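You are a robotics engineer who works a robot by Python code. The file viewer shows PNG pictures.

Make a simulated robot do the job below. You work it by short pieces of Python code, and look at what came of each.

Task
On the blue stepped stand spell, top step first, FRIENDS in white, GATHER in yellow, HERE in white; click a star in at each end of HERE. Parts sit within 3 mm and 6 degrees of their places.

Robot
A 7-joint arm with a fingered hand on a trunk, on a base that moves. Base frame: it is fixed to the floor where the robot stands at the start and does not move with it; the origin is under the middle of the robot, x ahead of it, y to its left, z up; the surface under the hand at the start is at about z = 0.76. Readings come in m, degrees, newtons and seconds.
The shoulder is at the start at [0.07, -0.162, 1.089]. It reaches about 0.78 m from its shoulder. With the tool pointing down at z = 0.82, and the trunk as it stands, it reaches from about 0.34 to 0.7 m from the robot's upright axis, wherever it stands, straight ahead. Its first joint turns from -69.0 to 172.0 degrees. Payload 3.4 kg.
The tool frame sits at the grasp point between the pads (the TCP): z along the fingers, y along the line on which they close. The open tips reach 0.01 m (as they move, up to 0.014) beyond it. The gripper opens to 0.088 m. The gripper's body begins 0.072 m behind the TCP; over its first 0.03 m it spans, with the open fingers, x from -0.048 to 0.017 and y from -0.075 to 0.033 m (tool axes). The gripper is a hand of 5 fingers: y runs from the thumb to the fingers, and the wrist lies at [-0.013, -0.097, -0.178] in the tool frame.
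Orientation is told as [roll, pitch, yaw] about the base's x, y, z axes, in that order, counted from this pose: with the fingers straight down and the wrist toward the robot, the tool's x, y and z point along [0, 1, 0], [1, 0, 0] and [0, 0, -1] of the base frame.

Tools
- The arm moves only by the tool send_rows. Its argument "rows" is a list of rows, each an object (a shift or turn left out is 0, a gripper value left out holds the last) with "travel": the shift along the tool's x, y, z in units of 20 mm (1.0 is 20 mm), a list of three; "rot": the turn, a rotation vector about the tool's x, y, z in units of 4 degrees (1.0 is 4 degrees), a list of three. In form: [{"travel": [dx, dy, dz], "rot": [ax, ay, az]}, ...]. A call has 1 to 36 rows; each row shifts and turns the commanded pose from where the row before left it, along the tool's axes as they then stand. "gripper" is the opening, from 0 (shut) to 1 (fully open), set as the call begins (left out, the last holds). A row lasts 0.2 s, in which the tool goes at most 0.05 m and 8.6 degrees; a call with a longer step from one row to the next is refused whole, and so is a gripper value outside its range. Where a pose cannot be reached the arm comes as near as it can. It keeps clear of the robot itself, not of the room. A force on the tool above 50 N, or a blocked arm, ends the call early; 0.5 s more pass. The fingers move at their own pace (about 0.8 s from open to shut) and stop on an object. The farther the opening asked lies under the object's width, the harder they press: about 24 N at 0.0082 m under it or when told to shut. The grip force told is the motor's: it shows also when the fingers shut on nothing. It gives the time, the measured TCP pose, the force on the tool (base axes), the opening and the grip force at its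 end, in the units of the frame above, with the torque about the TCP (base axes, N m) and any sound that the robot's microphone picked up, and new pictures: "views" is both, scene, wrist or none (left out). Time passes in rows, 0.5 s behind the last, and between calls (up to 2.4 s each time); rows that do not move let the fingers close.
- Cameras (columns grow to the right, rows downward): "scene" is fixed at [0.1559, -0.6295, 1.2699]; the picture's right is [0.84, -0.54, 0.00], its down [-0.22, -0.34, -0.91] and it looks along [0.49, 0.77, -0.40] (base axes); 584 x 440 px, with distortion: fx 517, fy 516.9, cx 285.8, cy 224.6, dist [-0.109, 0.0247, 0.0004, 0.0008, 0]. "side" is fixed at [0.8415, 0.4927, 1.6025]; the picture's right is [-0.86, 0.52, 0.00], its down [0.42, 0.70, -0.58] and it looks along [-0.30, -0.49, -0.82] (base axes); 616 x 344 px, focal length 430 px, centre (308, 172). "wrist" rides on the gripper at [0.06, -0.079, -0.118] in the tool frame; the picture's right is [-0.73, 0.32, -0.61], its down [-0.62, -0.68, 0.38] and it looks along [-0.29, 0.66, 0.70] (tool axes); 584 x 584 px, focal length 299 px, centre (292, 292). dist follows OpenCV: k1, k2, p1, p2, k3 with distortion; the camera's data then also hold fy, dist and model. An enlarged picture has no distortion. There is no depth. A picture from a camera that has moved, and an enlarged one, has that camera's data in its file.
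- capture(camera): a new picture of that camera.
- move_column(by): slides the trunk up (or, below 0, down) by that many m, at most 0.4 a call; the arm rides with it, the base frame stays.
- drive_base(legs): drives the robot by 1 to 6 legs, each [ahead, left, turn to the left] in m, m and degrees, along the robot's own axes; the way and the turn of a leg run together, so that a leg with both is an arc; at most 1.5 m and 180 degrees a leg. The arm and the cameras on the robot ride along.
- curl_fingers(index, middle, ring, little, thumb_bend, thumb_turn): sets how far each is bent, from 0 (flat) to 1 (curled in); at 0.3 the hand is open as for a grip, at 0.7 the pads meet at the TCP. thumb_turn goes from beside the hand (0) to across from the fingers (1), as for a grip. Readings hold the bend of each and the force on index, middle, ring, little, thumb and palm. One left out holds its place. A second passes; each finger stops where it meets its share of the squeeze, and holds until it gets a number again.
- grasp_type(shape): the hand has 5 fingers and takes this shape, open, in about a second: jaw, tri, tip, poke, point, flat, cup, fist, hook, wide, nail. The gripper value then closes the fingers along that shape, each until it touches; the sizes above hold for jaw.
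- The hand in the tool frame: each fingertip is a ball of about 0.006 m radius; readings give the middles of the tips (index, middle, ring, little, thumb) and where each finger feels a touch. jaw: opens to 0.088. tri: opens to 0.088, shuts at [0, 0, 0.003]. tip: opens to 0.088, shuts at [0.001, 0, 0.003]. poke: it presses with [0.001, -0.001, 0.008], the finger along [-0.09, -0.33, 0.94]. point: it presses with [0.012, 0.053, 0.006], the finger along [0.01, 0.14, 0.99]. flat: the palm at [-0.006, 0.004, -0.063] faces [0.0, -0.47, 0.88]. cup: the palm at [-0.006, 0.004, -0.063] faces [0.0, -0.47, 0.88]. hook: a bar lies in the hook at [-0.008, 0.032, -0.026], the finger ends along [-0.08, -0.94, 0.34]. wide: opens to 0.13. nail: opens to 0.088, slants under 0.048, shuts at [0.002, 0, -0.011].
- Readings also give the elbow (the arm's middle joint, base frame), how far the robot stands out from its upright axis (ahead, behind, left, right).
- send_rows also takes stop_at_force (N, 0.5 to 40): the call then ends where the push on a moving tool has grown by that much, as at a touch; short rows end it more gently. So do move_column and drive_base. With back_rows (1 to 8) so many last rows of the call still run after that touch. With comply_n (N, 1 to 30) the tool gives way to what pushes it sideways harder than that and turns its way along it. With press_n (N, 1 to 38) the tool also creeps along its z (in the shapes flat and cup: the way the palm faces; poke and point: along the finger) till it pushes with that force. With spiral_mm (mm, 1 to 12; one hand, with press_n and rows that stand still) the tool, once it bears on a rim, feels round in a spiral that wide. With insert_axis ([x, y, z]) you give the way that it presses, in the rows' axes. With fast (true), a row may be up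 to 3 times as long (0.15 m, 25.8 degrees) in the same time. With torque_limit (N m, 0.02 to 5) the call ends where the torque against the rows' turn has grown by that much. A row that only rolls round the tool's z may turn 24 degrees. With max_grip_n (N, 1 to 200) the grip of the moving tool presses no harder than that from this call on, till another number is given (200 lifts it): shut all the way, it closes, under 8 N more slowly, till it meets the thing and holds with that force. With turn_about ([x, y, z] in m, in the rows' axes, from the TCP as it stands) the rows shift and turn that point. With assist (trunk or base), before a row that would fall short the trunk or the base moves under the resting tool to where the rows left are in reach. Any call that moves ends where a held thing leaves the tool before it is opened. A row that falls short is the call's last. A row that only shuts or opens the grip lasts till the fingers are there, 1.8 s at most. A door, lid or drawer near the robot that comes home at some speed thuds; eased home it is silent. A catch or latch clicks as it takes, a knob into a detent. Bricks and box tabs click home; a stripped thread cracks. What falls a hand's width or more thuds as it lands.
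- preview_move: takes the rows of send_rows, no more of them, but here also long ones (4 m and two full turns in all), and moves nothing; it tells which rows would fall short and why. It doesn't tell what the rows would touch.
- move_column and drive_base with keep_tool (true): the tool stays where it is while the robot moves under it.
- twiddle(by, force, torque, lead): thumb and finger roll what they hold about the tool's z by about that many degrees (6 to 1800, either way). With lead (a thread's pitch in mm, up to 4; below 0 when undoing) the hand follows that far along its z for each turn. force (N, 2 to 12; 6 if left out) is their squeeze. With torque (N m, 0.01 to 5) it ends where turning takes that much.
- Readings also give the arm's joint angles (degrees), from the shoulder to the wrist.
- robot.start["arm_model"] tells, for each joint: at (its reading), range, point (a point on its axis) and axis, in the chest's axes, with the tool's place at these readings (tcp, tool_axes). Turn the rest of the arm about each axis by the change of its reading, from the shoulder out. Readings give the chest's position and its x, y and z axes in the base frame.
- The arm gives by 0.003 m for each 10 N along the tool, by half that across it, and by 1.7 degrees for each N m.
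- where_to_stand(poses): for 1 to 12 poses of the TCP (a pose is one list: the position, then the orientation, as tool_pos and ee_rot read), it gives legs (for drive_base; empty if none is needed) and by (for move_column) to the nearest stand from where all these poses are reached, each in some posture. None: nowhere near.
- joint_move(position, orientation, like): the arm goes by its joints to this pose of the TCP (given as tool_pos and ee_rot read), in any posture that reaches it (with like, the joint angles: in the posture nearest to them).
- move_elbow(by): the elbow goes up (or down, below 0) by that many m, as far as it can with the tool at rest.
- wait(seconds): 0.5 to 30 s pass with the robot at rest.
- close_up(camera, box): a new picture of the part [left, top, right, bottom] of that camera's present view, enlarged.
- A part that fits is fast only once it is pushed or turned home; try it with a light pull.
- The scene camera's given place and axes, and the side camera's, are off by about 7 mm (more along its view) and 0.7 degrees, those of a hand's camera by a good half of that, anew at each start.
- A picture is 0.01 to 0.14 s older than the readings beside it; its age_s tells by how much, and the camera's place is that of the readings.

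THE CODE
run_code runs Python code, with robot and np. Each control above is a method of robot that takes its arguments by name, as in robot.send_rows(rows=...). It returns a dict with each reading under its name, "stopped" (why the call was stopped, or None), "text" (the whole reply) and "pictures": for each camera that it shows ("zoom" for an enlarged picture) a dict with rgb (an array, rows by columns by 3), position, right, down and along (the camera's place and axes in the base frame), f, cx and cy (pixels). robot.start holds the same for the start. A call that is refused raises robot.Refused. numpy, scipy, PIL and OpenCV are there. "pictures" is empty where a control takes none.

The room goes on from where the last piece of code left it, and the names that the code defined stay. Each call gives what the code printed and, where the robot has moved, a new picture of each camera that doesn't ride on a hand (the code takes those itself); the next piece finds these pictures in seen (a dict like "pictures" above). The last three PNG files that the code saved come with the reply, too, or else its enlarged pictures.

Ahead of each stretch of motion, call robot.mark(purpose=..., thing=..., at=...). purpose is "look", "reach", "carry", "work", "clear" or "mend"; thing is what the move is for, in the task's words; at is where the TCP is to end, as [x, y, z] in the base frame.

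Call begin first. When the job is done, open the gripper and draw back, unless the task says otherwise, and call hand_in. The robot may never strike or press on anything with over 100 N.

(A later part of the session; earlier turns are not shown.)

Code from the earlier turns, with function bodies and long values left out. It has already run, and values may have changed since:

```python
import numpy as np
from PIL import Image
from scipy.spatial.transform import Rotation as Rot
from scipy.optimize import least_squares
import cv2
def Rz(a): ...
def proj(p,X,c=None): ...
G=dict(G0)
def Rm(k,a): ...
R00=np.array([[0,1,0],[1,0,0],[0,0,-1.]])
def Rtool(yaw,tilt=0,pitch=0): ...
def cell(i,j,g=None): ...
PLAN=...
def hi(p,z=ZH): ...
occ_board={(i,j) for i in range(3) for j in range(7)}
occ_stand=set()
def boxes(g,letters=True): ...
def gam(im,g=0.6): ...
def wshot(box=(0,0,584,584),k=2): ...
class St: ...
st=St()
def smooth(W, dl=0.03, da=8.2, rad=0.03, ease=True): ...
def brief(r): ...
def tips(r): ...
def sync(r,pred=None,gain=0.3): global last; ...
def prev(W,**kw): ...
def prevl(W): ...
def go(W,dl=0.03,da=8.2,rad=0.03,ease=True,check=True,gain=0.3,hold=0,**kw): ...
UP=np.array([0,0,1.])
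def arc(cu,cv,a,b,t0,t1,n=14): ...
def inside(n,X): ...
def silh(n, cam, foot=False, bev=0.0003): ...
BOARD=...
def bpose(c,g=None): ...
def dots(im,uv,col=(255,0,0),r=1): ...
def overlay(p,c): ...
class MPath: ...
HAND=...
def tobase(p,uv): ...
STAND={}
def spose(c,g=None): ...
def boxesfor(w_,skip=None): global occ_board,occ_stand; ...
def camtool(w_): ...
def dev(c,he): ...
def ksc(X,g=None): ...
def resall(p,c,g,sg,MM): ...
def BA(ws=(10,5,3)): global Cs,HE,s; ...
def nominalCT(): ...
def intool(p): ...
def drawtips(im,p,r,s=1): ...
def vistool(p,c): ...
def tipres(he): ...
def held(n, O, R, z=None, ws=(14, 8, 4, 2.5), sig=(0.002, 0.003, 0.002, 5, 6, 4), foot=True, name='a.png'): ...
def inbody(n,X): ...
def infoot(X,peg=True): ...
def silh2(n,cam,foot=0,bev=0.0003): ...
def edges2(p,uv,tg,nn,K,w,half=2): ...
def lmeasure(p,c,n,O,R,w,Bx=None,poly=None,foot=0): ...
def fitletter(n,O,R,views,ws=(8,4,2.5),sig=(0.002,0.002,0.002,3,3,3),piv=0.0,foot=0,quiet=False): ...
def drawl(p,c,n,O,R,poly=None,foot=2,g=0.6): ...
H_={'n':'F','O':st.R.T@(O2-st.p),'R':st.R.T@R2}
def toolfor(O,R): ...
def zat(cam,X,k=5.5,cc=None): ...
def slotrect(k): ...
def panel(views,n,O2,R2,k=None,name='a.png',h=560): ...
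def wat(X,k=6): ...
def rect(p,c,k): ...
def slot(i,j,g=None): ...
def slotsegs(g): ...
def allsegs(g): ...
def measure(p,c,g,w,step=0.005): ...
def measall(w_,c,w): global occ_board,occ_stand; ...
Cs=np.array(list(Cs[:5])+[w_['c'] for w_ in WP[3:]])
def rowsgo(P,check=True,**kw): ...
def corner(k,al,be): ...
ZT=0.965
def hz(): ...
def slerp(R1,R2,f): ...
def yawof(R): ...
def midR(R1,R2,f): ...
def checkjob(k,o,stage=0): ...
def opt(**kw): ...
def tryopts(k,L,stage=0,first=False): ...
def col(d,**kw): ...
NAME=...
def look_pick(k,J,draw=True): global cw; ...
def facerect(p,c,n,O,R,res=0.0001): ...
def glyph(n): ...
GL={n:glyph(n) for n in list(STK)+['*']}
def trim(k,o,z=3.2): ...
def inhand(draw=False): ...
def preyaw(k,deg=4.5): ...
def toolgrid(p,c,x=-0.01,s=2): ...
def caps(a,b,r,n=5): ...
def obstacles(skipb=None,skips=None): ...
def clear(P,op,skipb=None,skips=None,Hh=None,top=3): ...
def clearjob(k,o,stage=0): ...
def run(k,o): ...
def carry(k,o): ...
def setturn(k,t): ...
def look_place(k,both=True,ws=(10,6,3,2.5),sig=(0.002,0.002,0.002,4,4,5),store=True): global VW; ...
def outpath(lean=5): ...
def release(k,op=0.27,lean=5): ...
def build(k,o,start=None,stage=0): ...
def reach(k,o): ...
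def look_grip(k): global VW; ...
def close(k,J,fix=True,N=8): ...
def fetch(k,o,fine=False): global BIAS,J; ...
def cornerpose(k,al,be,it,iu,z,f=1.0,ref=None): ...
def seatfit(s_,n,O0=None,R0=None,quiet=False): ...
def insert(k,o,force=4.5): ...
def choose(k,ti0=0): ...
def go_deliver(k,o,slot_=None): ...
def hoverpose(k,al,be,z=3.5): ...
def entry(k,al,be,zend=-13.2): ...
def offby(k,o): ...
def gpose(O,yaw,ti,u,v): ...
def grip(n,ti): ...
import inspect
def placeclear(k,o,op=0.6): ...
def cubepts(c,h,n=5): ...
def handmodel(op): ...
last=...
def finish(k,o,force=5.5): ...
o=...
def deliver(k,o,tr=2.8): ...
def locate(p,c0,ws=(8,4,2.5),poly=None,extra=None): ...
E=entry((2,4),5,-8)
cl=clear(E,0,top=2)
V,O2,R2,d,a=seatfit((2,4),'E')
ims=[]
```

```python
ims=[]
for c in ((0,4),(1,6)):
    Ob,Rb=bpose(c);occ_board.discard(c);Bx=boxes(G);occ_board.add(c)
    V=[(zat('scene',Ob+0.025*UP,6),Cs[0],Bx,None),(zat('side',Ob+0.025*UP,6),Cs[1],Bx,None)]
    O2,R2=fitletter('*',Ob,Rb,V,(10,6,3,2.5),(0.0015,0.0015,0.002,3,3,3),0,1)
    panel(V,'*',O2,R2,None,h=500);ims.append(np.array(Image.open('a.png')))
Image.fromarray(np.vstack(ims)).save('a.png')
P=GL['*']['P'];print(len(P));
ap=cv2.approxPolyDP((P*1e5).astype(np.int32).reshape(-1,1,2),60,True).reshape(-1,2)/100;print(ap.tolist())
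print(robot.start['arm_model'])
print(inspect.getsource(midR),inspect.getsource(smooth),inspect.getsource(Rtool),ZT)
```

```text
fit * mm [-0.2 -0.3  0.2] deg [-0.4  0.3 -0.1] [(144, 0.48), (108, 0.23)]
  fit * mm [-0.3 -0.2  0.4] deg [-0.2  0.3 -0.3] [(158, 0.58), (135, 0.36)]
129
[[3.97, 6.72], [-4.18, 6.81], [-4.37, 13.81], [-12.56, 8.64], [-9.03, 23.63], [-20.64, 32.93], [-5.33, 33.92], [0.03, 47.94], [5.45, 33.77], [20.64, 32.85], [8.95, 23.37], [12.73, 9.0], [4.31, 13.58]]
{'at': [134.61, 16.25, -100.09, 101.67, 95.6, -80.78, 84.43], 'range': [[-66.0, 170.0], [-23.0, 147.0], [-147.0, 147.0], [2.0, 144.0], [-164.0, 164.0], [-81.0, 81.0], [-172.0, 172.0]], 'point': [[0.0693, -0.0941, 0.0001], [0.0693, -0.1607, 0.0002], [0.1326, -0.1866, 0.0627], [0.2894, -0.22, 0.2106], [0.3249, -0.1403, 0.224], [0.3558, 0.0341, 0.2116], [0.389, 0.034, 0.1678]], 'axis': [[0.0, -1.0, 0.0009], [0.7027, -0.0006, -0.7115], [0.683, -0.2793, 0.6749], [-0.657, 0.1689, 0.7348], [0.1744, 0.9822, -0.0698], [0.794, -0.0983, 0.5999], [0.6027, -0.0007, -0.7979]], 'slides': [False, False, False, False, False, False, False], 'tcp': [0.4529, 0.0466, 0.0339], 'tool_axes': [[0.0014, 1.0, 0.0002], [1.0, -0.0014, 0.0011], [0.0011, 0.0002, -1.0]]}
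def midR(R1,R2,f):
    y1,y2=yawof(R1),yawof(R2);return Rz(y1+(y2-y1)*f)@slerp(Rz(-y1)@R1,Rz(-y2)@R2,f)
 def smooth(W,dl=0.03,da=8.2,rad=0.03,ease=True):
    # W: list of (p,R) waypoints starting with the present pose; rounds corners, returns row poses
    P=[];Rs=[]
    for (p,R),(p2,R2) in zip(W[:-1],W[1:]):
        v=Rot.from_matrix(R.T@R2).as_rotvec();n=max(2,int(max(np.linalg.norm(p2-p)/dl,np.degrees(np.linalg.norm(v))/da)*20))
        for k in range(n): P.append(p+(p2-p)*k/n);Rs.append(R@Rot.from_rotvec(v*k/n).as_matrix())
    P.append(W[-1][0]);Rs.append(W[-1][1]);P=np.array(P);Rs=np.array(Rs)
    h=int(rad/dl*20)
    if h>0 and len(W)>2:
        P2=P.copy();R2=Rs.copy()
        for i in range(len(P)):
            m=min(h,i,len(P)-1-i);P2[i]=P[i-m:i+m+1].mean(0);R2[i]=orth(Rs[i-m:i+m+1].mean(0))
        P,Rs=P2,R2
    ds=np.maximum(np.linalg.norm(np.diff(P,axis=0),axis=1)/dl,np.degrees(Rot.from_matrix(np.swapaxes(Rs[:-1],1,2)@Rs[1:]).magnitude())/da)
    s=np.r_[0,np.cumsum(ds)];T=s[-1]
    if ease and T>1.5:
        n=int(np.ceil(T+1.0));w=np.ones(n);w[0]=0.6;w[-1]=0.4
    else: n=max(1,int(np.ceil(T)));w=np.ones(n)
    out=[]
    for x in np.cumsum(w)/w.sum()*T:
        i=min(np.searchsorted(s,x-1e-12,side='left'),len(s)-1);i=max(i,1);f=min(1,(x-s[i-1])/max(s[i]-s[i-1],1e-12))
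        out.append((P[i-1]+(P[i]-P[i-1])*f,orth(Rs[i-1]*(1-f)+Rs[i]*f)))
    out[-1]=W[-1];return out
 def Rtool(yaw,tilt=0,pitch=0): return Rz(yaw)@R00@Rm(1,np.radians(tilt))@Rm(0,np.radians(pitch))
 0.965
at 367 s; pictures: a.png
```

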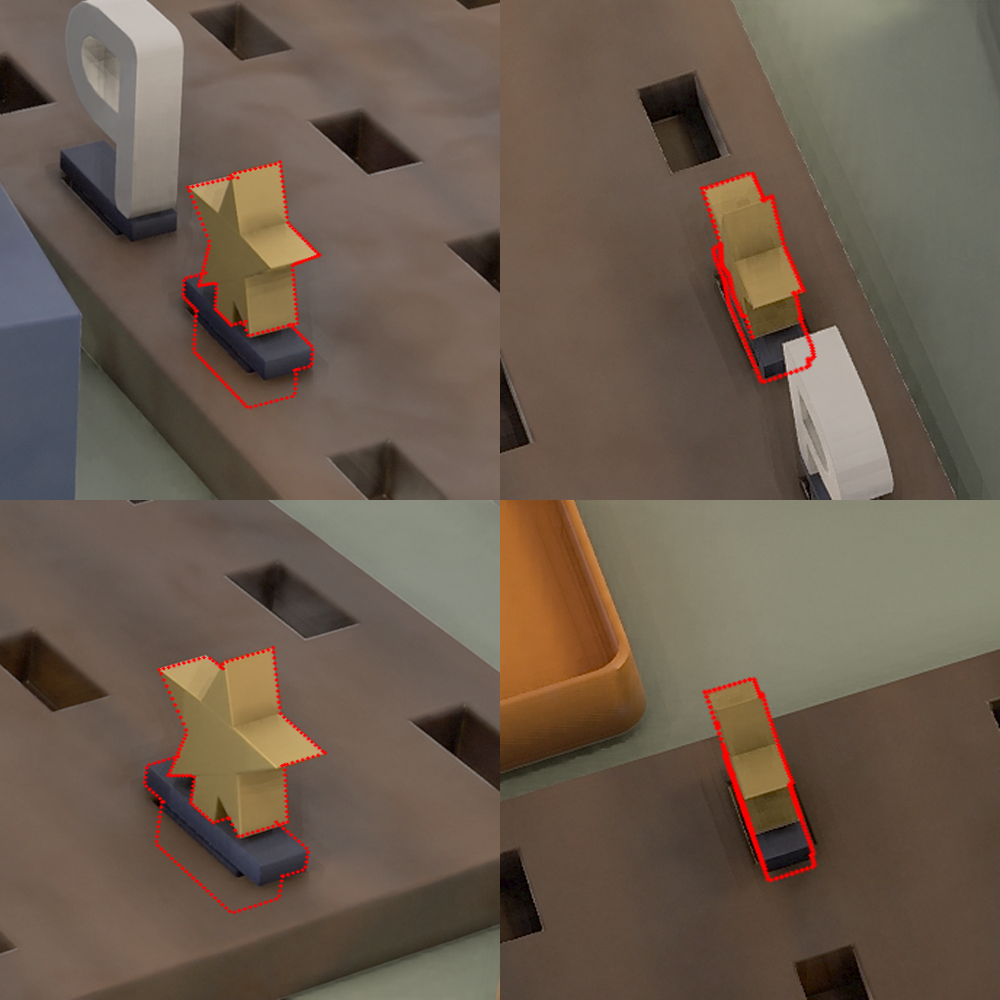

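```python
SP=MPath(ap)
def smargin(q):
    A=ap;B=np.roll(ap,-1,0);t=np.clip(((q-A)*(B-A)).sum(1)/((B-A)**2).sum(1),0,1);d=np.linalg.norm(A+(B-A)*t[:,None]-q,axis=1).min()
    return d if SP.contains_points([q])[0] else -d
def spose_tool(O,yaw,ti,u,v,yo=-0.002):
    R=Rz(yaw)@R00@Rm(1,np.radians(ti));return O+Rz(yaw)@np.array([0,-u,v])/1000-R@np.array([0,yo,0.003]),R
def tipsuv(ti,u,v):
    p,R=spose_tool(np.zeros(3),0,ti,u,v);T=np.array([[0.0073,0,0.003],[-0.0073,0,0.003],[0,0,0.003]]);X=(p+T@R.T)*1000;return np.c_[-X[:,1],X[:,2]]
def lean(pose,O,be):
    Rs_=Rz(G['syaw']);Q=Rs_@Rm(1,np.radians(be))@Rs_.T;return O+Q@(pose[0]-O),Q@pose[1]
f=lambda L:' '.join(f'{a}:{b}-{c_}' for a,b,c_,d in L)
GR={}
for ti in (-30,-20,-10,0,10,20,30):
    best=max(((min(min(smargin(q) for q in tipsuv(ti,u,v)),3.6)+0.02*v,u,v) for u in np.arange(-6,6.1,0.5) for v in np.arange(24,35,0.5)))
    _,u,v=best;GR[ti]=(u,v);print('ti',ti,'uv',u,v,'margins',[round(smargin(q),1) for q in tipsuv(ti,u,v)])
    for s_ in ((2,0),(2,5)):
        O=slot(*s_)-0.0007*UP;e=spose_tool(O,G['syaw']+180,ti,u,v)
        print('    ',s_,'up',f(clear([e],0,top=3)),'| lean3',f(clear([lean(e,O,-3)],0.5,top=2)))
    for c in ((0,4),(1,6)):
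        print('    ',c,'straight',f(clear([spose_tool(cell(*c),G['byaw'],ti,u,v)],1,c,top=2)),'| turned',f(clear([spose_tool(cell(*c),G['byaw']+180,ti,u,v)],1,c,top=2)))
Image.new('RGB',(8,8)).save('a.png')
```

```text
ti -30 uv 4.5 26.0 margins [np.float64(7.3), np.float64(3.7), np.float64(5.2)]
     (2, 0) up -10.9:wrist-s(0, 2) -9.9:palm-s(1, 1) -4.4:palm-s(1, 0) | lean3 -4.1:palm-s(1, 1) -3.3:wrist-s(0, 2)
     (2, 5) up -4.4:palm-s(1, 5) -3.6:wrist-s(0, 6) 3.8:thumb-mid step | lean3 0.1:palm-s(1, 5) 3.8:thumb-mid step
     (0, 4) straight -13.6:wrist-s(0, 3) -11.9:wrist-s(0, 4) | turned 17.0:tip-board 25.4:finger-board
     (1, 6) straight 17.0:tip-board 24.7:finger-board | turned 17.0:tip-board 24.7:finger-board
ti -20 uv 1.5 27.5 margins [np.float64(3.9), np.float64(3.6), np.float64(7.4)]
     (2, 0) up -4.4:palm-s(1, 0) -1.0:camera-s(0, 2) -0.0:wrist-s(0, 1) | lean3 0.9:palm-s(1, 0) 4.3:thumb-mid step
     (2, 5) up -4.4:palm-s(1, 5) -0.0:wrist-s(0, 6) 4.8:thumb-mid step | lean3 0.9:palm-s(1, 5) 4.3:thumb-mid step
     (0, 4) straight -0.5:wrist-s(0, 4) -0.2:camera-s(0, 3) | turned 19.6:tip-board 25.4:ring-b(0, 3)
     (1, 6) straight 19.6:tip-board 28.0:finger-board | turned 19.6:tip-board 28.0:finger-board
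ti -10 uv 3.5 28.5 margins [np.float64(6.4), np.float64(3.7), np.float64(5.6)]
     (2, 0) up -1.4:palm-s(1, 0) -1.0:camera-s(0, 2) 4.5:wrist-s(0, 1) | lean3 3.6:palm-s(1, 0) 4.9:thumb-mid step
     (2, 5) up -1.4:palm-s(1, 5) 4.5:wrist-s(0, 6) 5.2:thumb-mid step | lean3 3.6:palm-s(1, 5) 4.9:thumb-mid step
     (0, 4) straight 2.8:camera-s(0, 3) 8.1:wrist-s(0, 4) | turned 15.9:ring-b(0, 3) 21.8:tip-board
     (1, 6) straight 21.8:tip-board 30.6:finger-board | turned 21.8:tip-board 30.6:finger-board
ti 0 uv 0.5 30.0 margins [np.float64(3.8), np.float64(3.6), np.float64(6.2)]
     (2, 0) up -0.5:palm-s(1, 0) 1.0:camera-s(0, 2) 5.8:thumb-mid step | lean3 4.4:palm-s(1, 0) 5.4:thumb-mid step
     (2, 5) up -0.5:palm-s(1, 5) 3.4:ring-s(2, 4) 5.8:thumb-mid step | lean3 4.3:ring-s(2, 4) 4.4:palm-s(1, 5)
     (0, 4) straight 5.8:camera-s(0, 4) 9.3:camera-s(0, 3) | turned 11.1:ring-b(0, 3) 24.0:tip-board
     (1, 6) straight 24.0:tip-board 33.5:finger-board | turned 24.0:tip-board 33.5:finger-board
ti 10 uv 0.5 28.5 margins [np.float64(4.1), np.float64(3.8), np.float64(7.2)]
     (2, 0) up -3.1:palm-s(1, 0) 1.1:wrist-s(0, 0) 5.2:thumb-mid step | lean3 1.8:palm-s(1, 0) 4.9:thumb-mid step
     (2, 5) up -4.1:palm-s(1, 4) -4.1:ring-s(2, 4) -3.1:palm-s(1, 5) | lean3 -1.6:ring-s(2, 4) 1.0:palm-s(1, 4)
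     (0, 4) straight 7.8:wrist-s(0, 6) 8.4:wrist-s(0, 5) | turned 2.3:ring-b(0, 3) 21.7:tip-board
     (1, 6) straight 21.7:tip-board 30.5:finger-board | turned 21.7:tip-board 30.5:finger-board
ti 20 uv -1.5 27.5 margins [np.float64(3.7), np.float64(3.9), np.float64(7.5)]
     (2, 0) up -2.0:wrist-s(0, 0) 2.3:palm-s(1, 0) 4.8:thumb-mid step | lean3 4.3:thumb-mid step 5.7:palm-s(1, 0)
     (2, 5) up -10.9:palm-s(1, 4) -9.7:ring-s(2, 4) -6.7:wrist-s(0, 4) | lean3 -9.4:ring-s(2, 4) -5.0:palm-s(1, 4)
     (0, 4) straight 0.8:wrist-s(0, 6) 13.5:wrist-s(0, 5) | turned -3.9:ring-b(0, 3) 13.1:palm-b(0, 3)
     (1, 6) straight 19.4:tip-board 27.8:finger-board | turned 19.4:tip-board 27.8:finger-board
ti 30 uv -1.5 34.0 margins [np.float64(3.7), np.float64(3.5), np.float64(3.5)]
     (2, 0) up 6.3:thumb-mid step 8.6:thumb-s(1, 0) 8.6:tip-mid step | lean3 5.5:thumb-mid step 7.0:tip-mid step
     (2, 5) up -15.4:wrist-s(0, 4) -12.5:palm-s(1, 4) -11.8:ring-s(2, 4) | lean3 -9.5:ring-s(2, 4) -7.6:wrist-s(0, 4)
     (0, 4) straight -1.4:wrist-s(0, 6) 22.3:camera-s(0, 5) | turned -7.7:ring-b(0, 3) 9.0:palm-b(0, 3)
     (1, 6) straight 24.8:tip-board 32.4:finger-board | turned 24.8:tip-board 32.4:finger-board
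at 367 s; pictures: a.png
```

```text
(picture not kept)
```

```python
apc=ap.astype(np.float32).reshape(-1,1,2)
def smargin(q): return cv2.pointPolygonTest(apc,(float(q[0]),float(q[1])),True)
sync(last)
pt=st.p+np.array([0.002,-0.0017,0]);X,r,nm=handmodel(0.5)
ims=[]
for cam,C in (('scene',Cs[0]),('side',Cs[1])):
    z=zat(cam,pt+st.R@np.array([0,-0.04,-0.08]),3.6);im=gam(z['rgb']).copy();Wp=pt+X@st.R.T;uv=proj(z,Wp,C);dist=(Wp-z['position'])@np.array(z['along'])
    mask=np.zeros(im.shape[:2],np.uint8)
    for q,rr,dd in zip(uv,r,dist): cv2.circle(mask,(int(round(q[0])),int(round(q[1]))),int(round(rr*z['f']/dd)),255,-1)
    cs,_=cv2.findContours(mask,cv2.RETR_LIST,cv2.CHAIN_APPROX_NONE);cv2.drawContours(im,cs,-1,(255,0,0),1)
    m=(im.shape[1]-im.shape[0])//2;ims.append(cv2.resize(im[:,m:m+im.shape[0]],(800,800),interpolation=cv2.INTER_CUBIC))
Image.fromarray(np.hstack(ims)).save('a.png')
print(STAND)
for c in ((0,4),(1,6)):
    for dz in (0,-0.05,-0.1,-0.15):
        a=spose_tool(cell(*c),G['byaw']+180,0,0,30);W=[(hi(st.p,0.975),st.R),(hi(a[0],0.975),a[1]),(a[0]-dz*UP,a[1])]
        print(c,dz,prevl(W)[:200])
```

```text
{(0, 0): 'F', (0, 1): 'R', (0, 2): 'I', (0, 3): 'E', (0, 4): 'N', (0, 5): 'D', (0, 6): 'S', (1, 0): 'G', (1, 1): 'A', (1, 2): 'T', (1, 3): 'H', (1, 4): 'E', (1, 5): 'R', (2, 1): 'H', (2, 2): 'E', (2, 3): 'R', (2, 4): 'E'}
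(0, 4) 0 would fall short: row 3 (row 3: the arm is stretched; short by 0.031 m and 0.0 degrees; the last pose is in reach with the trunk moved by -0.1 m; with assist the robot looks for a place from which the
(0, 4) -0.05 every row is in reach
(0, 4) -0.1 every row is in reach
(0, 4) -0.15 every row is in reach
(1, 6) 0 would fall short: row 3 (row 3: joint 6, 7 at its end (1 is at the shoulder); short by 0.133 m and 0.0 degrees; the last pose is in reach with the trunk moved by -0.2 m; with assist the robot looks fo
(1, 6) -0.05 would fall short: row 3 (row 3: joint 6, 7 at its end (1 is at the shoulder); short by 0.083 m and 0.0 degrees; the last pose is in reach with the trunk moved by -0.15 m; with assist the robot looks f
(1, 6) -0.1 would fall short: row 3 (row 3: joint 6, 7 at its end (1 is at the shoulder); short by 0.032 m and 0.0 degrees; the last pose is in reach with the trunk moved by -0.1 m; with assist the robot looks fo
(1, 6) -0.15 every row is in reach
at 367 s; pictures: scene, side, a.png
```

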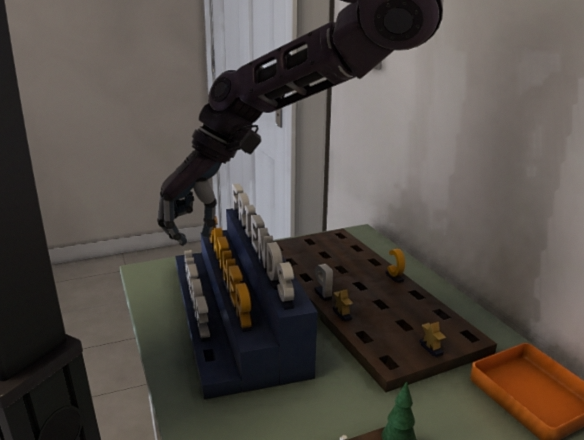

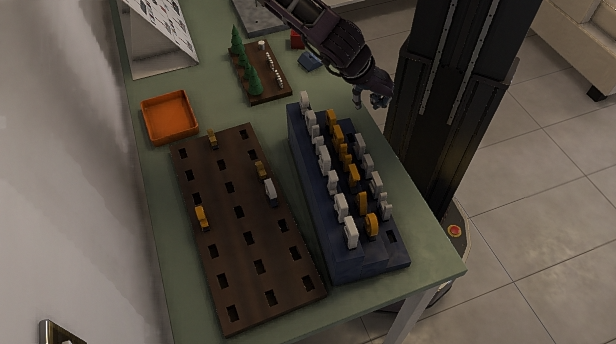

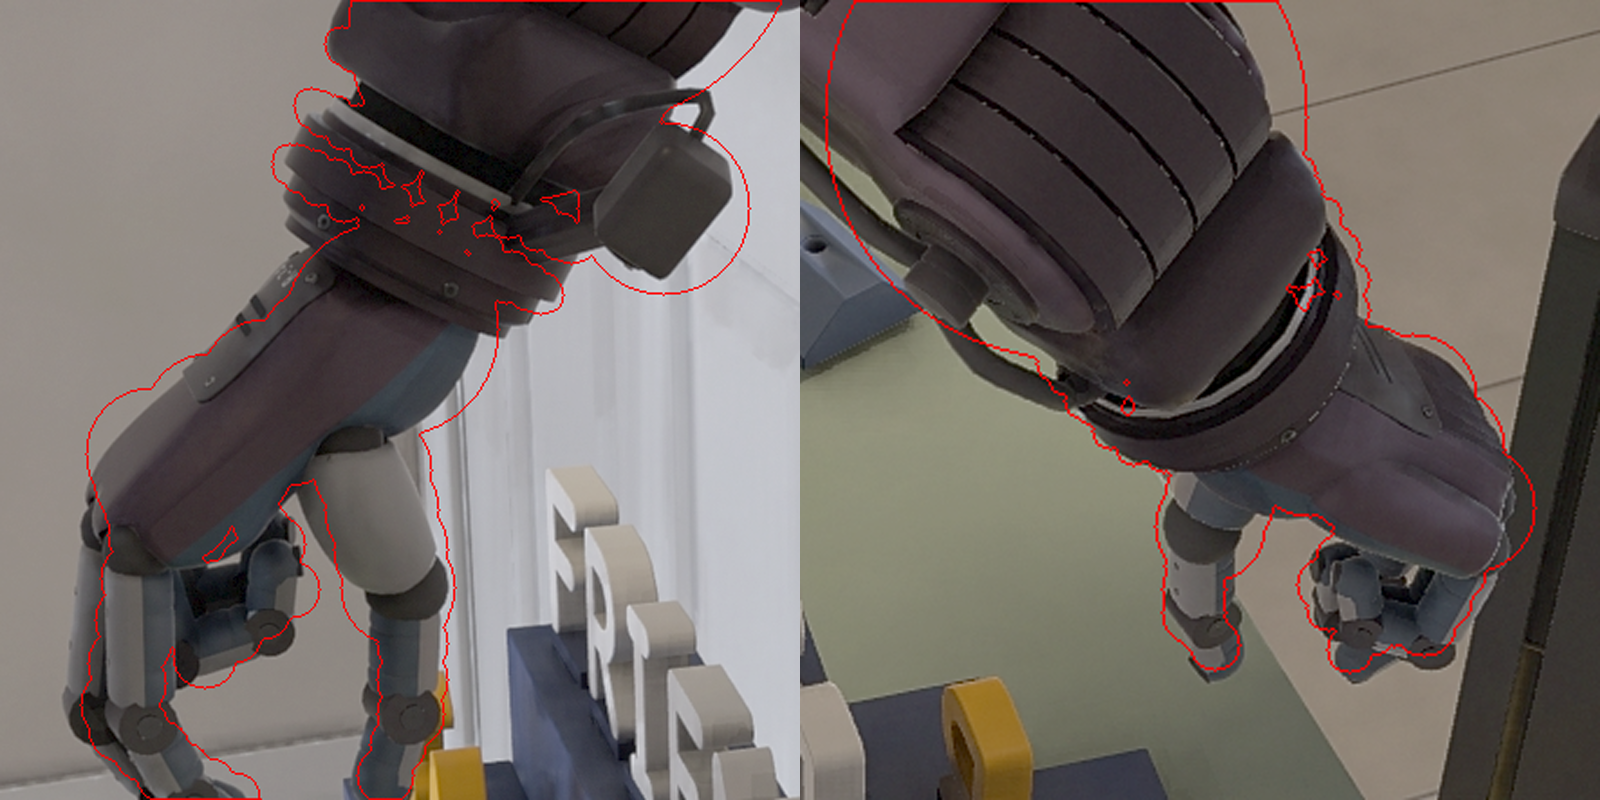

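```python
def starjob(k,ti=0,u=0,v=29.5,yo=-0.0042,turned=True):
    n,c,s_,t=PLAN[k];BOARD[c]=('*',0 if turned else 1);Ob,Rb=bpose(c)
    a=spose_tool(Ob,G['byaw']+180*turned,ti,u,v,yo)
    return dict(a=a,H=dict(n='*',O=a[1].T@(Ob-a[0]),R=a[1].T@Rb))
LEND=2
J=starjob(17,ti=-2);sv=dict(H_);H_.update(J['H']);a=J['a']
o=opt(ti=-2)
E=entry((2,0),5,-8);b=toolfor(*cornerpose((2,0),5,-8,1.4,1.6,7))
print('entry',f(clear(E,0,(0,4),top=4)),'| open',f(clear([E[-1]],0.5,(0,4),top=3)))
for d1 in (-0.08,-0.1,-0.12):
    over=(hi(a[0],a[0][2]+0.04-d1),a[1])
    Wr=[(hi(st.p,0.972),st.R),(hi(a[0]*0.75+st.p*0.25,0.975),a[1]),over]
    Wc=[(a[0]+0.025*UP,a[1]),(hi(a[0],0.998),a[1]),(hi(b[0],0.998),b[1]),b]
    sh=lambda W:[(p-d1*UP,R) for p,R in W]
    print(d1,over[0].round(3),prevl(Wr+sh([a]+Wc+E[-1:]+[(hi(E[-1][0],0.965),E[-1][1])]))[:200])
    print('  reach',f(clear(smooth([(st.p,st.R)]+Wr+[a],0.008,2.2,0.025),1.3,(0,4),top=3)))
print('  carry',f(clear(smooth(Wc,0.008,2.2,0.025)[:-2],0,(0,4),None,J['H'],top=3)))
H_.update(sv); Image.new('RGB',(8,8)).save('a.png')
```

```text
entry 3.6:palm-s(1, 0) 8.2:camera-s(0, 2) 9.6:thumb-mid step 12.4:tip-mid step | open 3.6:palm-s(1, 0) 6.5:thumb-mid step 8.2:camera-s(0, 2)
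-0.08 [ 0.637 -0.057  0.932] every row is in reach
  reach 13.8:ring-b(0, 3) 23.5:tip-board 28.1:tip-s(0, 5)
-0.1 [ 0.637 -0.057  0.952] every row is in reach
  reach 13.8:ring-b(0, 3) 23.5:tip-board 28.1:tip-s(0, 5)
-0.12 [ 0.637 -0.057  0.972] every row is in reach
  reach 13.8:ring-b(0, 3) 23.5:tip-board 28.1:tip-s(0, 5)
  carry 12.6:letter-s(2, 1) 16.5:letter-s(0, 3) 17.2:letter-s(0, 2)
at 367 s; pictures: scene, side, a.png
```

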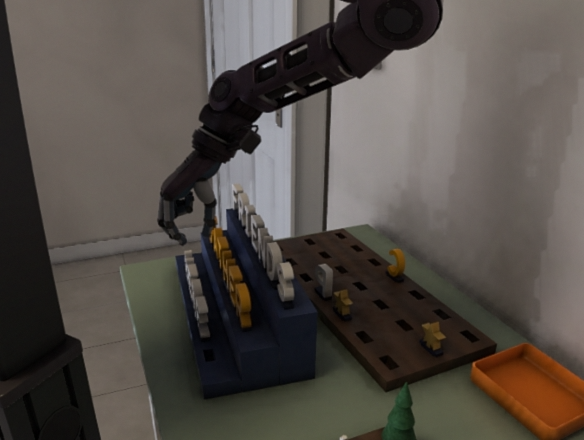

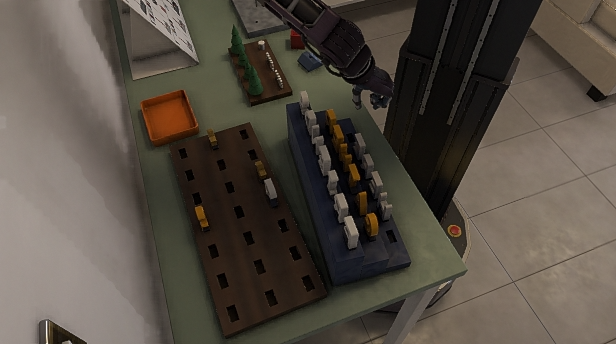

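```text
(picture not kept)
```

```python
d1=-0.1;over=(hi(a[0],a[0][2]+0.04-d1),a[1])
robot.mark(purpose='reach',thing=NAME[17],at=a[0].tolist())
go([(hi(st.p*0.93+a[0]*0.07,0.972),st.R),(hi(a[0]*0.75+st.p*0.25,0.975),a[1]),over],rad=0.02,gain=0.4,gripper=0.45)
col(d1)
J['a']=a;sv_a=J['a'];e=look_pick(17,J)
print(f(clear([(st.p,st.R),a],1.3,(0,4),top=3)))
```

```text
t 369.8 p [0.6371, -0.0597, 0.9528] [-2.0, -0.2, 171.5] F [-0.2, -0.6, 0.5] w 0.0393 gf 0.0 q [52, 54, -96, 71, 113, -70, -137] hz 1.438   ["joints allow a turn about the tool's z of: [150.0, -120.0]"]
  err mm [-0.2 -2.2  1. ] deg [ 0.03  0.2  -0.07]
t 371.6 p [0.6382, -0.0596, 0.8529] [-2.0, -0.1, 171.3] F [-0.3, -0.6, -0.3] w 0.0393 gf 0.0 q [53, 54, -99, 71, 114, -69, -138] hz 1.3389   
  err mm [ 1.  -1.2  0.7] deg [ 0.    0.02 -0.24]
  locate 109 0.26 [ 0.3  1.4 -1.7 -2.4 -2.9  0.5]
  vis-cmd mm [ 3.  -1.7  1.3] [-0.18 -0.02 -0.  ]
  off grasp (t,left,up) mm [ 3.8 -2.7 42. ]
13.8:ring-b(0, 3) 23.5:tip-board 35.0:thumb-board
at 372 s; pictures: scene, side, a.png
```

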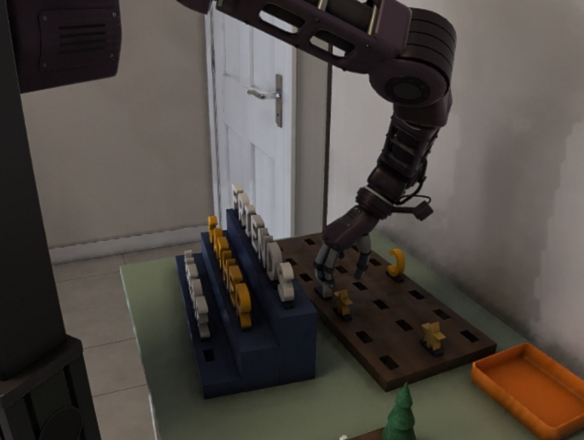

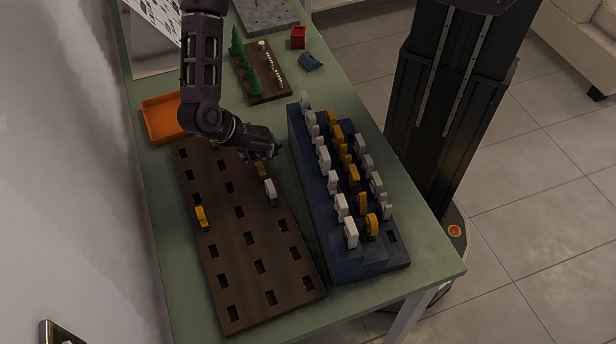

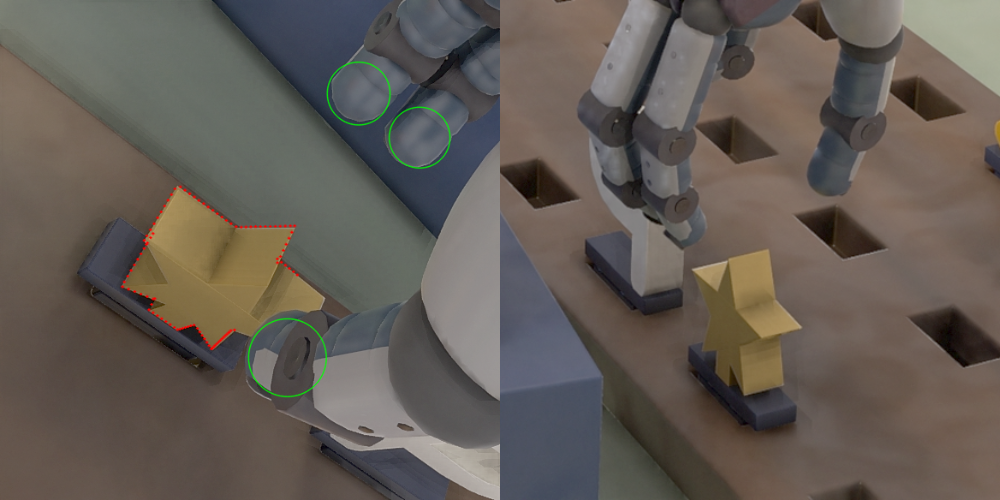

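```python
go([(a[0]+0.022*UP,a[1]),a],dl=0.02,rad=0.005,gain=0,hold=1)
e=look_pick(17,J)
if abs(e).max()<3.5:
    close(17,J,fix=abs(e).max()>0.8)
    if last['finger forces'][4]<6:
        r=robot.wait(seconds=0.5);brief(r);tips(r);look_grip(17)
    Ob,Rb=bpose((0,4));O2=st.p+st.R@H_['O'];R2=st.R@H_['R']
    print('star vs board',(Rb.T@(O2-Ob)*1000).round(1),Rot.from_matrix(Rb.T@R2).as_rotvec(degrees=True).round(1));print(np.round(H_['R'],3),H_['O']*1000)
    E=entry((2,0),5,-8);print('entry',f(clear(E,0,(0,4),top=4)))
```

```text
t 372.8 p [0.6343, -0.0555, 0.8119] [-2.0, -0.2, 171.3] F [0.3, 0.7, 0.7] w 0.0393 gf 0.1 q [48, 48, -97, 61, 115, -67, -143] hz 1.3388   ["joints allow a turn about the tool's z of: [150.0, -120.0]"]
  err mm [-3.   2.   0.1] deg [ 0.03  0.2  -0.27]
  locate 66 0.24 [ 1.5  0.4 -1.7 -0.4  0.1 -0.8]
  vis-cmd mm [-1.3  0.2 -0.5] [-0.04  0.18 -0.17]
  off grasp (t,left,up) mm [-1.3  0.  -0.5]
t 374.2 p [0.6361, -0.0563, 0.8117] [-2.0, 0.1, 171.6] F [-0.3, 0.7, -0.1] w 0.0095 gf 0.1 q [48, 48, -97, 60, 115, -67, -143] hz 1.3389   ['mean force: [0.07, 0.2, 0.27]', 'touch: [[0.0081, 0.0039, 0.003], [-0.0072, 0.0031, 0.0037], -, -, [0.0003, -0.01, 0.0034]]', "joints allow a turn about the tool's z of: [150.0, -120.0]"]
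  err mm [-1.2  1.2 -0.1] deg [-0.01 -0.1   0.03]
  tips [[7.0, 10.4, 3.2], [-7.4, 8.0, 4.1], [0.4, -15.4, 3.5]] [0.4, 0.9, 0.0, 0.2, 1.2, 0.0]
  locate 50 0.18 [ 1.2  1.2 -1.9 -0.4 -0.4 -0.1]
  vis-cmd mm [ 0.9 -0.5 -0.4]
  fit * mm [-0.7 -0.2  0.1] deg [-0.4 -1.2 -2.6] [(74, 0.32), (118, 0.48), (56, 0.48)]
  tips on letter (u,v) [[8.0, 28.8], [-6.5, 28.5], [0.2, 28.2]]
t 374.7 p [0.6362, -0.0563, 0.8116] [-2.0, 0.1, 171.6] F [0.7, -0.7, 0.4] w 0.0098 gf 8.4 q [48, 48, -97, 60, 115, -67, -143] hz 1.3388   ['mean force: [0.15, -0.14, 0.37]', 'touch: [[0.0071, 0.0045, 0.0025], [-0.0066, 0.0034, 0.0036], -, -, [0.0001, -0.0103, 0.0031]]']
  tips [[6.6, 8.3, 3.1], [-7.0, 7.8, 3.0], [-0.1, -13.8, 1.7]] [2.4, 2.2, 0.0, 0.0, 4.7, 0.0]
  locate 50 0.19 [ 1.2  1.1 -1.9 -0.5 -0.4 -0.2]
  vis-cmd mm [ 0.1 -0.1 -0.1]
  fit * mm [-0.4 -0.1  0.3] deg [-0.3 -1.8  0.3] [(74, 0.69), (120, 0.48), (51, 0.53)]
  tips on letter (u,v) [[7.4, 28.6], [-7.0, 28.3], [0.9, 27.8]]
star vs board [-0.4 -0.1  0.3] [-0.3 -1.8  0.3]
[[-0.006 -0.999 -0.042]
 [-1.     0.004  0.03 ]
 [-0.03   0.043 -0.999]] [ 0.7452 -2.7103 31.7453]
entry -0.7:palm-s(1, 0) 1.4:camera-s(0, 2) 6.3:thumb-mid step 6.3:wrist-s(0, 0)
at 375 s; pictures: scene, side, a.png
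```

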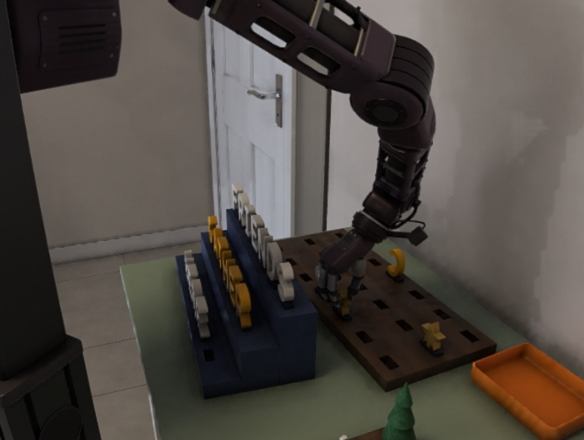

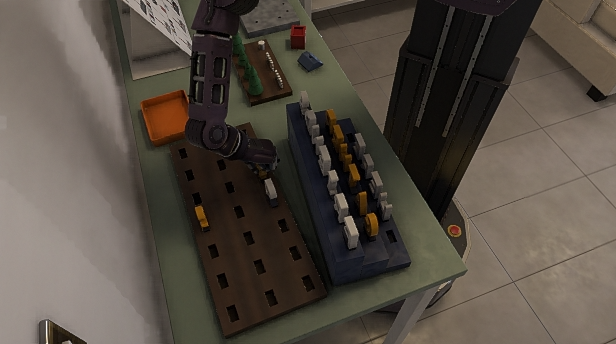

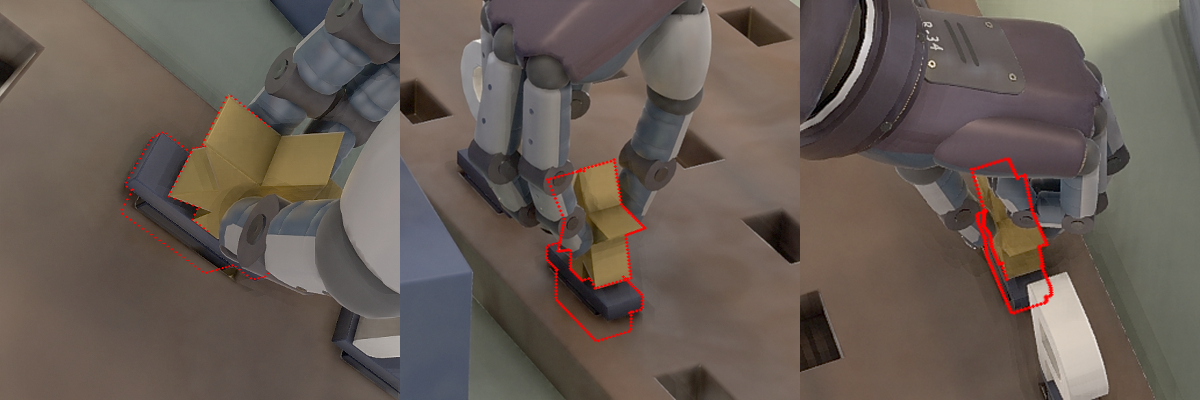

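```python
def starcarry(k,mid=None,ztop=0.998):
    n,c,s_,t=PLAN[k];b=toolfor(*cornerpose(s_,o['al'],o['be'],1.4,1.6,7));e=toolfor(*spose(s_))
    robot.mark(purpose='carry',thing=NAME[k],at=e[0].tolist())
    pre=[(st.p+d*UP,st.R) for d in (0.003,0.011,0.025)]
    W=mid or [(hi(st.p,ztop),st.R),(hi(b[0],ztop),b[1])];W=W+[b]
    print('  carry',f(clear(smooth([pre[-1]]+W,0.008,2.2,0.025),0,c,None,H_,top=4)))
    for dl in(0.03,0.036,0.042):
        P=pre+smooth([pre[-1]]+W,dl,8.4,0.025)
        if len(P)<=35: break
    P.append(P[-1]);print('rows',len(P));r=rowsgo(P);occ_board.discard(c);tips(r)
    if r['stopped'] is None:
        look_place(s_,ws=(14,8,4,2.5));corner(s_,o['al'],o['be']);print(offby(k,o))
starcarry(17)
E=entry((2,0),5,-8);print('entry',f(clear(E,0,top=4)))
```

```text
carry 7.5:letter-low step 11.3:letter-s(2, 1) 17.0:letter-s(0, 3) 17.7:letter-s(0, 2)
rows 26
t 380.2 p [0.4707, 0.222, 0.8357] [-7.4, 6.3, 163.1] F [-0.8, -0.3, -0.4] w 0.0086 gf 7.7 q [57, 19, -111, 85, 89, -39, -76] hz 1.3374   ['touch: [[0.0073, 0.0035, 0.0033], [-0.0074, 0.0041, 0.0028], -, -, [-0.0004, -0.0104, 0.0016]]', "joints allow a turn about the tool's z of: [160.0, -150.0]"]
  err mm [-2.4 -0.1 -0.9] deg [-0.12 -0.04  0.3 ]
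  tips [[6.6, 8.3, 3.1], [-7.0, 7.8, 3.0], [-1.0, -13.8, 1.3]] [3.4, 3.8, 0.1, 0.0, 7.4, 0.0]
  locate 15 0.06 [-0.3  0.1 -1.   0.6  0.1  0.2]
  vis-cmd mm [-0.8 -2.3 -0.4] [-0.09  0.17  0.43]
  fit * mm [-0.9  1.   0. ] deg [-1.  -1.7  2.4] [(55, 0.78), (60, 0.41), (77, 0.42)]
  vs slot: peg mm [ 1.7 -1.5  8.9] deg [ 3.8 -9.6  2.4]
  corner inset t,u,z [ 2.9 -1.3  6.9]
(np.float64(3.947722717815421), np.float64(3.7350619800322615), np.float64(3.415952040112386))
entry -3.1:palm-s(1, 0) 0.1:camera-s(0, 2) 1.9:wrist-s(0, 1) 2.5:wrist-s(0, 0)
at 380 s; pictures: scene, side, a.png
```

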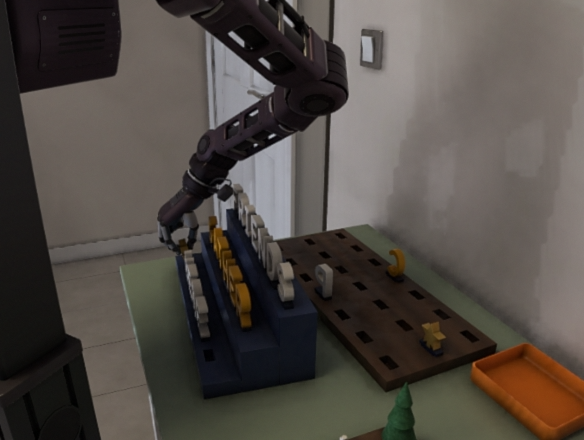

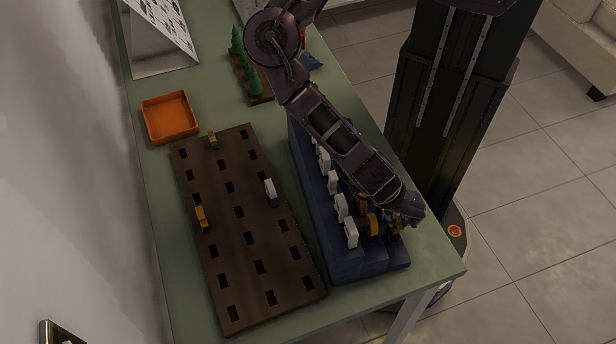

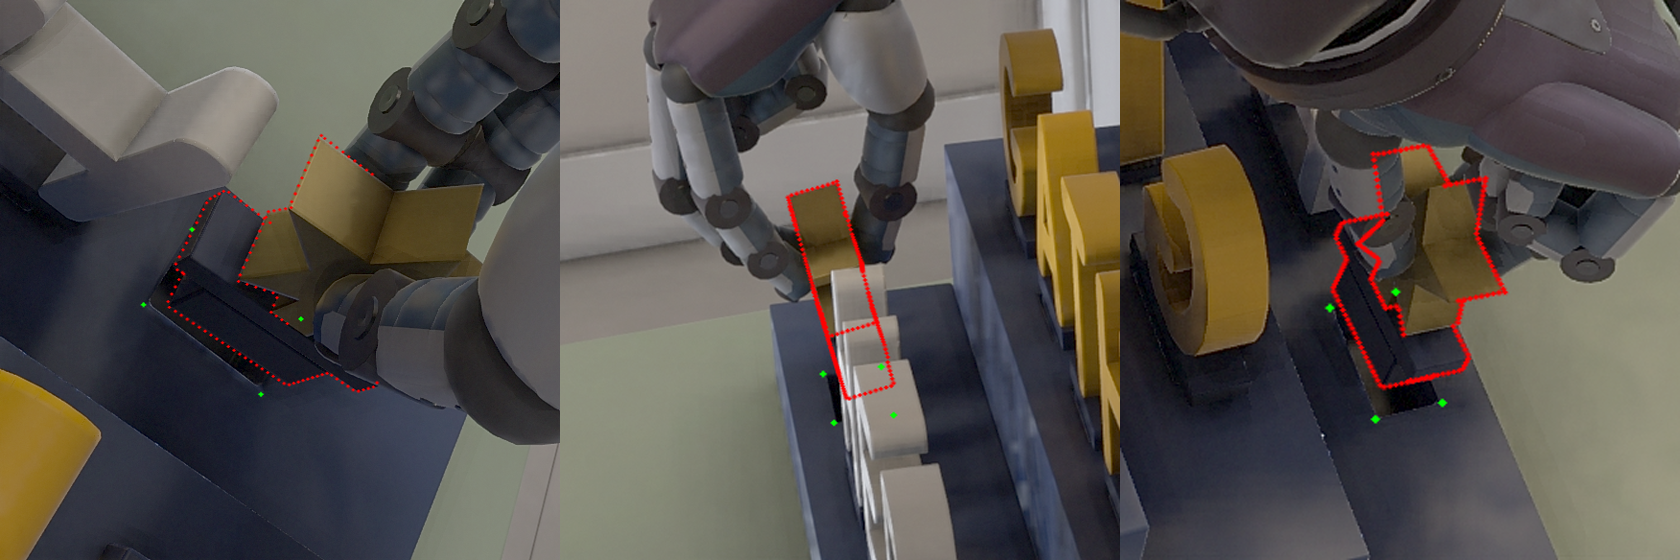

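```python
def gsd(n,q):
    # signed distance (mm) of points q (u,v in mm) to the glyph
    P=GL[n]['P']*1000;N=GL[n]['N'];d=np.linalg.norm(q[:,None]-P[None],axis=2);i=d.argmin(1);s=np.sign(((q-P[i])*N[i]).sum(1));return d.min(1)*np.where(s<0,-1,1)
def clear2(P,op,top=4,skip=()):
    X,r,nm=handmodel(op);out=[];Rs_=Rz(G['syaw']);W=np.array([p+X@R.T for p,R in P])
    for s_,n in STAND.items():
        if s_ in skip: continue
        A=((W-slot(*s_))@Rs_*1000+[0,0,0.7]).reshape(-1,3);near=np.linalg.norm(A-[0,0,30],axis=1)<110
        if not near.any(): continue
        d=np.full(len(A),999.);a=A[near];g=gsd(n,np.c_[-a[:,1],a[:,2]]);t=abs(a[:,0])-7
        d[near]=np.hypot(g.clip(0),t.clip(0))+np.maximum(g,t).clip(None,0);d=d.reshape(W.shape[:2])-r*1000
        for part in set(nm): out.append((round(float(d[:,nm==part].min()),1),str(part),n+str(s_),''))
    out+=[(float(x[0]),)+x[1:] for x in clear(P,op,top=60) if 'step' in x[2]]
    return sorted(out)[:top]
def pitched(pose,dg):
    p,R=pose;g=p+R@np.array([0,-0.003,0.003]);Rs_=Rz(G['syaw']);Q=Rs_@Rm(1,np.radians(-dg))@Rs_.T;return g+Q@(p-g),Q@R
for LEND in (0.5,2):
    E=entry((2,0),5,-8)
    for dg in (0,2,4,6):
        e=pitched(E[-1],dg);print(LEND,dg,f(clear2([e],0)),'| open',f(clear2([e],0.7,2)))
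Image.new('RGB',(8,8)).save('a.png')
```

```text
0.5 0 -4.0:camera-I(0, 2) -3.5:palm-G(1, 0) -0.3:wrist-R(0, 1) 0.7:wrist-F(0, 0) | open -4.0:camera-I(0, 2) -3.5:palm-G(1, 0)
0.5 2 -1.2:palm-G(1, 0) 0.5:camera-I(0, 2) 4.7:thumb-mid step 4.8:wrist-R(0, 1) | open -1.2:palm-G(1, 0) 0.2:thumb-mid step
0.5 4 1.3:palm-G(1, 0) 5.4:camera-I(0, 2) 5.6:thumb-mid step 8.7:tip-mid step | open 1.2:thumb-mid step 1.3:palm-G(1, 0)
0.5 6 4.1:palm-G(1, 0) 6.5:thumb-mid step 9.2:tip-mid step 10.5:camera-I(0, 2) | open 2.1:thumb-mid step 3.6:tip-mid step
2 0 -1.3:palm-G(1, 0) 0.4:camera-I(0, 2) 4.3:wrist-R(0, 1) 5.2:wrist-F(0, 0) | open -1.3:palm-G(1, 0) 0.4:camera-I(0, 2)
2 2 1.3:palm-G(1, 0) 5.3:camera-I(0, 2) 6.4:thumb-mid step 9.5:wrist-R(0, 1) | open 1.3:palm-G(1, 0) 2.0:thumb-mid step
2 4 4.1:palm-G(1, 0) 7.4:thumb-mid step 10.1:tip-mid step 10.3:camera-I(0, 2) | open 3.0:thumb-mid step 4.1:palm-G(1, 0)
2 6 6.9:palm-G(1, 0) 8.3:thumb-mid step 10.6:tip-mid step 13.3:thumb-G(1, 0) | open 3.5:thumb-mid step 5.0:tip-mid step
at 380 s; pictures: a.png
```

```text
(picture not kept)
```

```python
LEND=2
trim(17,o);print(offby(17,o))
O,R=spose((2,0));O2=st.p+st.R@H_['O'];R2=st.R@H_['R']
print([ (R.T@(O2+R2@np.array([a_*0.007,b_*0.014,-0.012])-O)*1000).round(1).tolist() for a_ in(-1,1) for b_ in(-1,1)])
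```

```text
t 380.9 p [0.4715, 0.2249, 0.8322] [-8.6, 4.6, 160.2] F [0.0, -0.3, -0.1] w 0.0078 gf 7.8 q [56, 20, -110, 84, 90, -36, -76] hz 1.3374   ['touch: [[0.0072, 0.0045, 0.003], [-0.0071, 0.004, 0.0028], -, -, [0.0, -0.0106, 0.003]]', "joints allow a turn about the tool's z of: [130.0, -160.0]"]
  err mm [-2.8  2.3 -0.6] deg [-0.23 -0.25 -0.35]
  locate 12 0.07 [-0.5  1.5 -2.   1.   0.2  0. ]
  vis-cmd mm [0.1 0.5 0.4] [-0.24 -0.32 -0.25]
  fit * mm [ 0.5 -0.3 -0.7] deg [ 0.4  1.5 -1.2] [(62, 0.39), (70, 0.5), (68, 0.22)]
  vs slot: peg mm [0.8 3.1 5. ] deg [ 5.3 -6.8 -1.7]
  corner inset t,u,z [0.9 3.8 2.9]
(np.float64(1.0908383432783963), np.float64(-0.14260412433386715), np.float64(1.7932251237486831))
[[-6.5, -10.6, 2.9], [-5.8, 17.2, 5.5], [7.4, -11.1, 4.6], [8.1, 16.8, 7.2]]
at 381 s; pictures: scene, side, a.png
```

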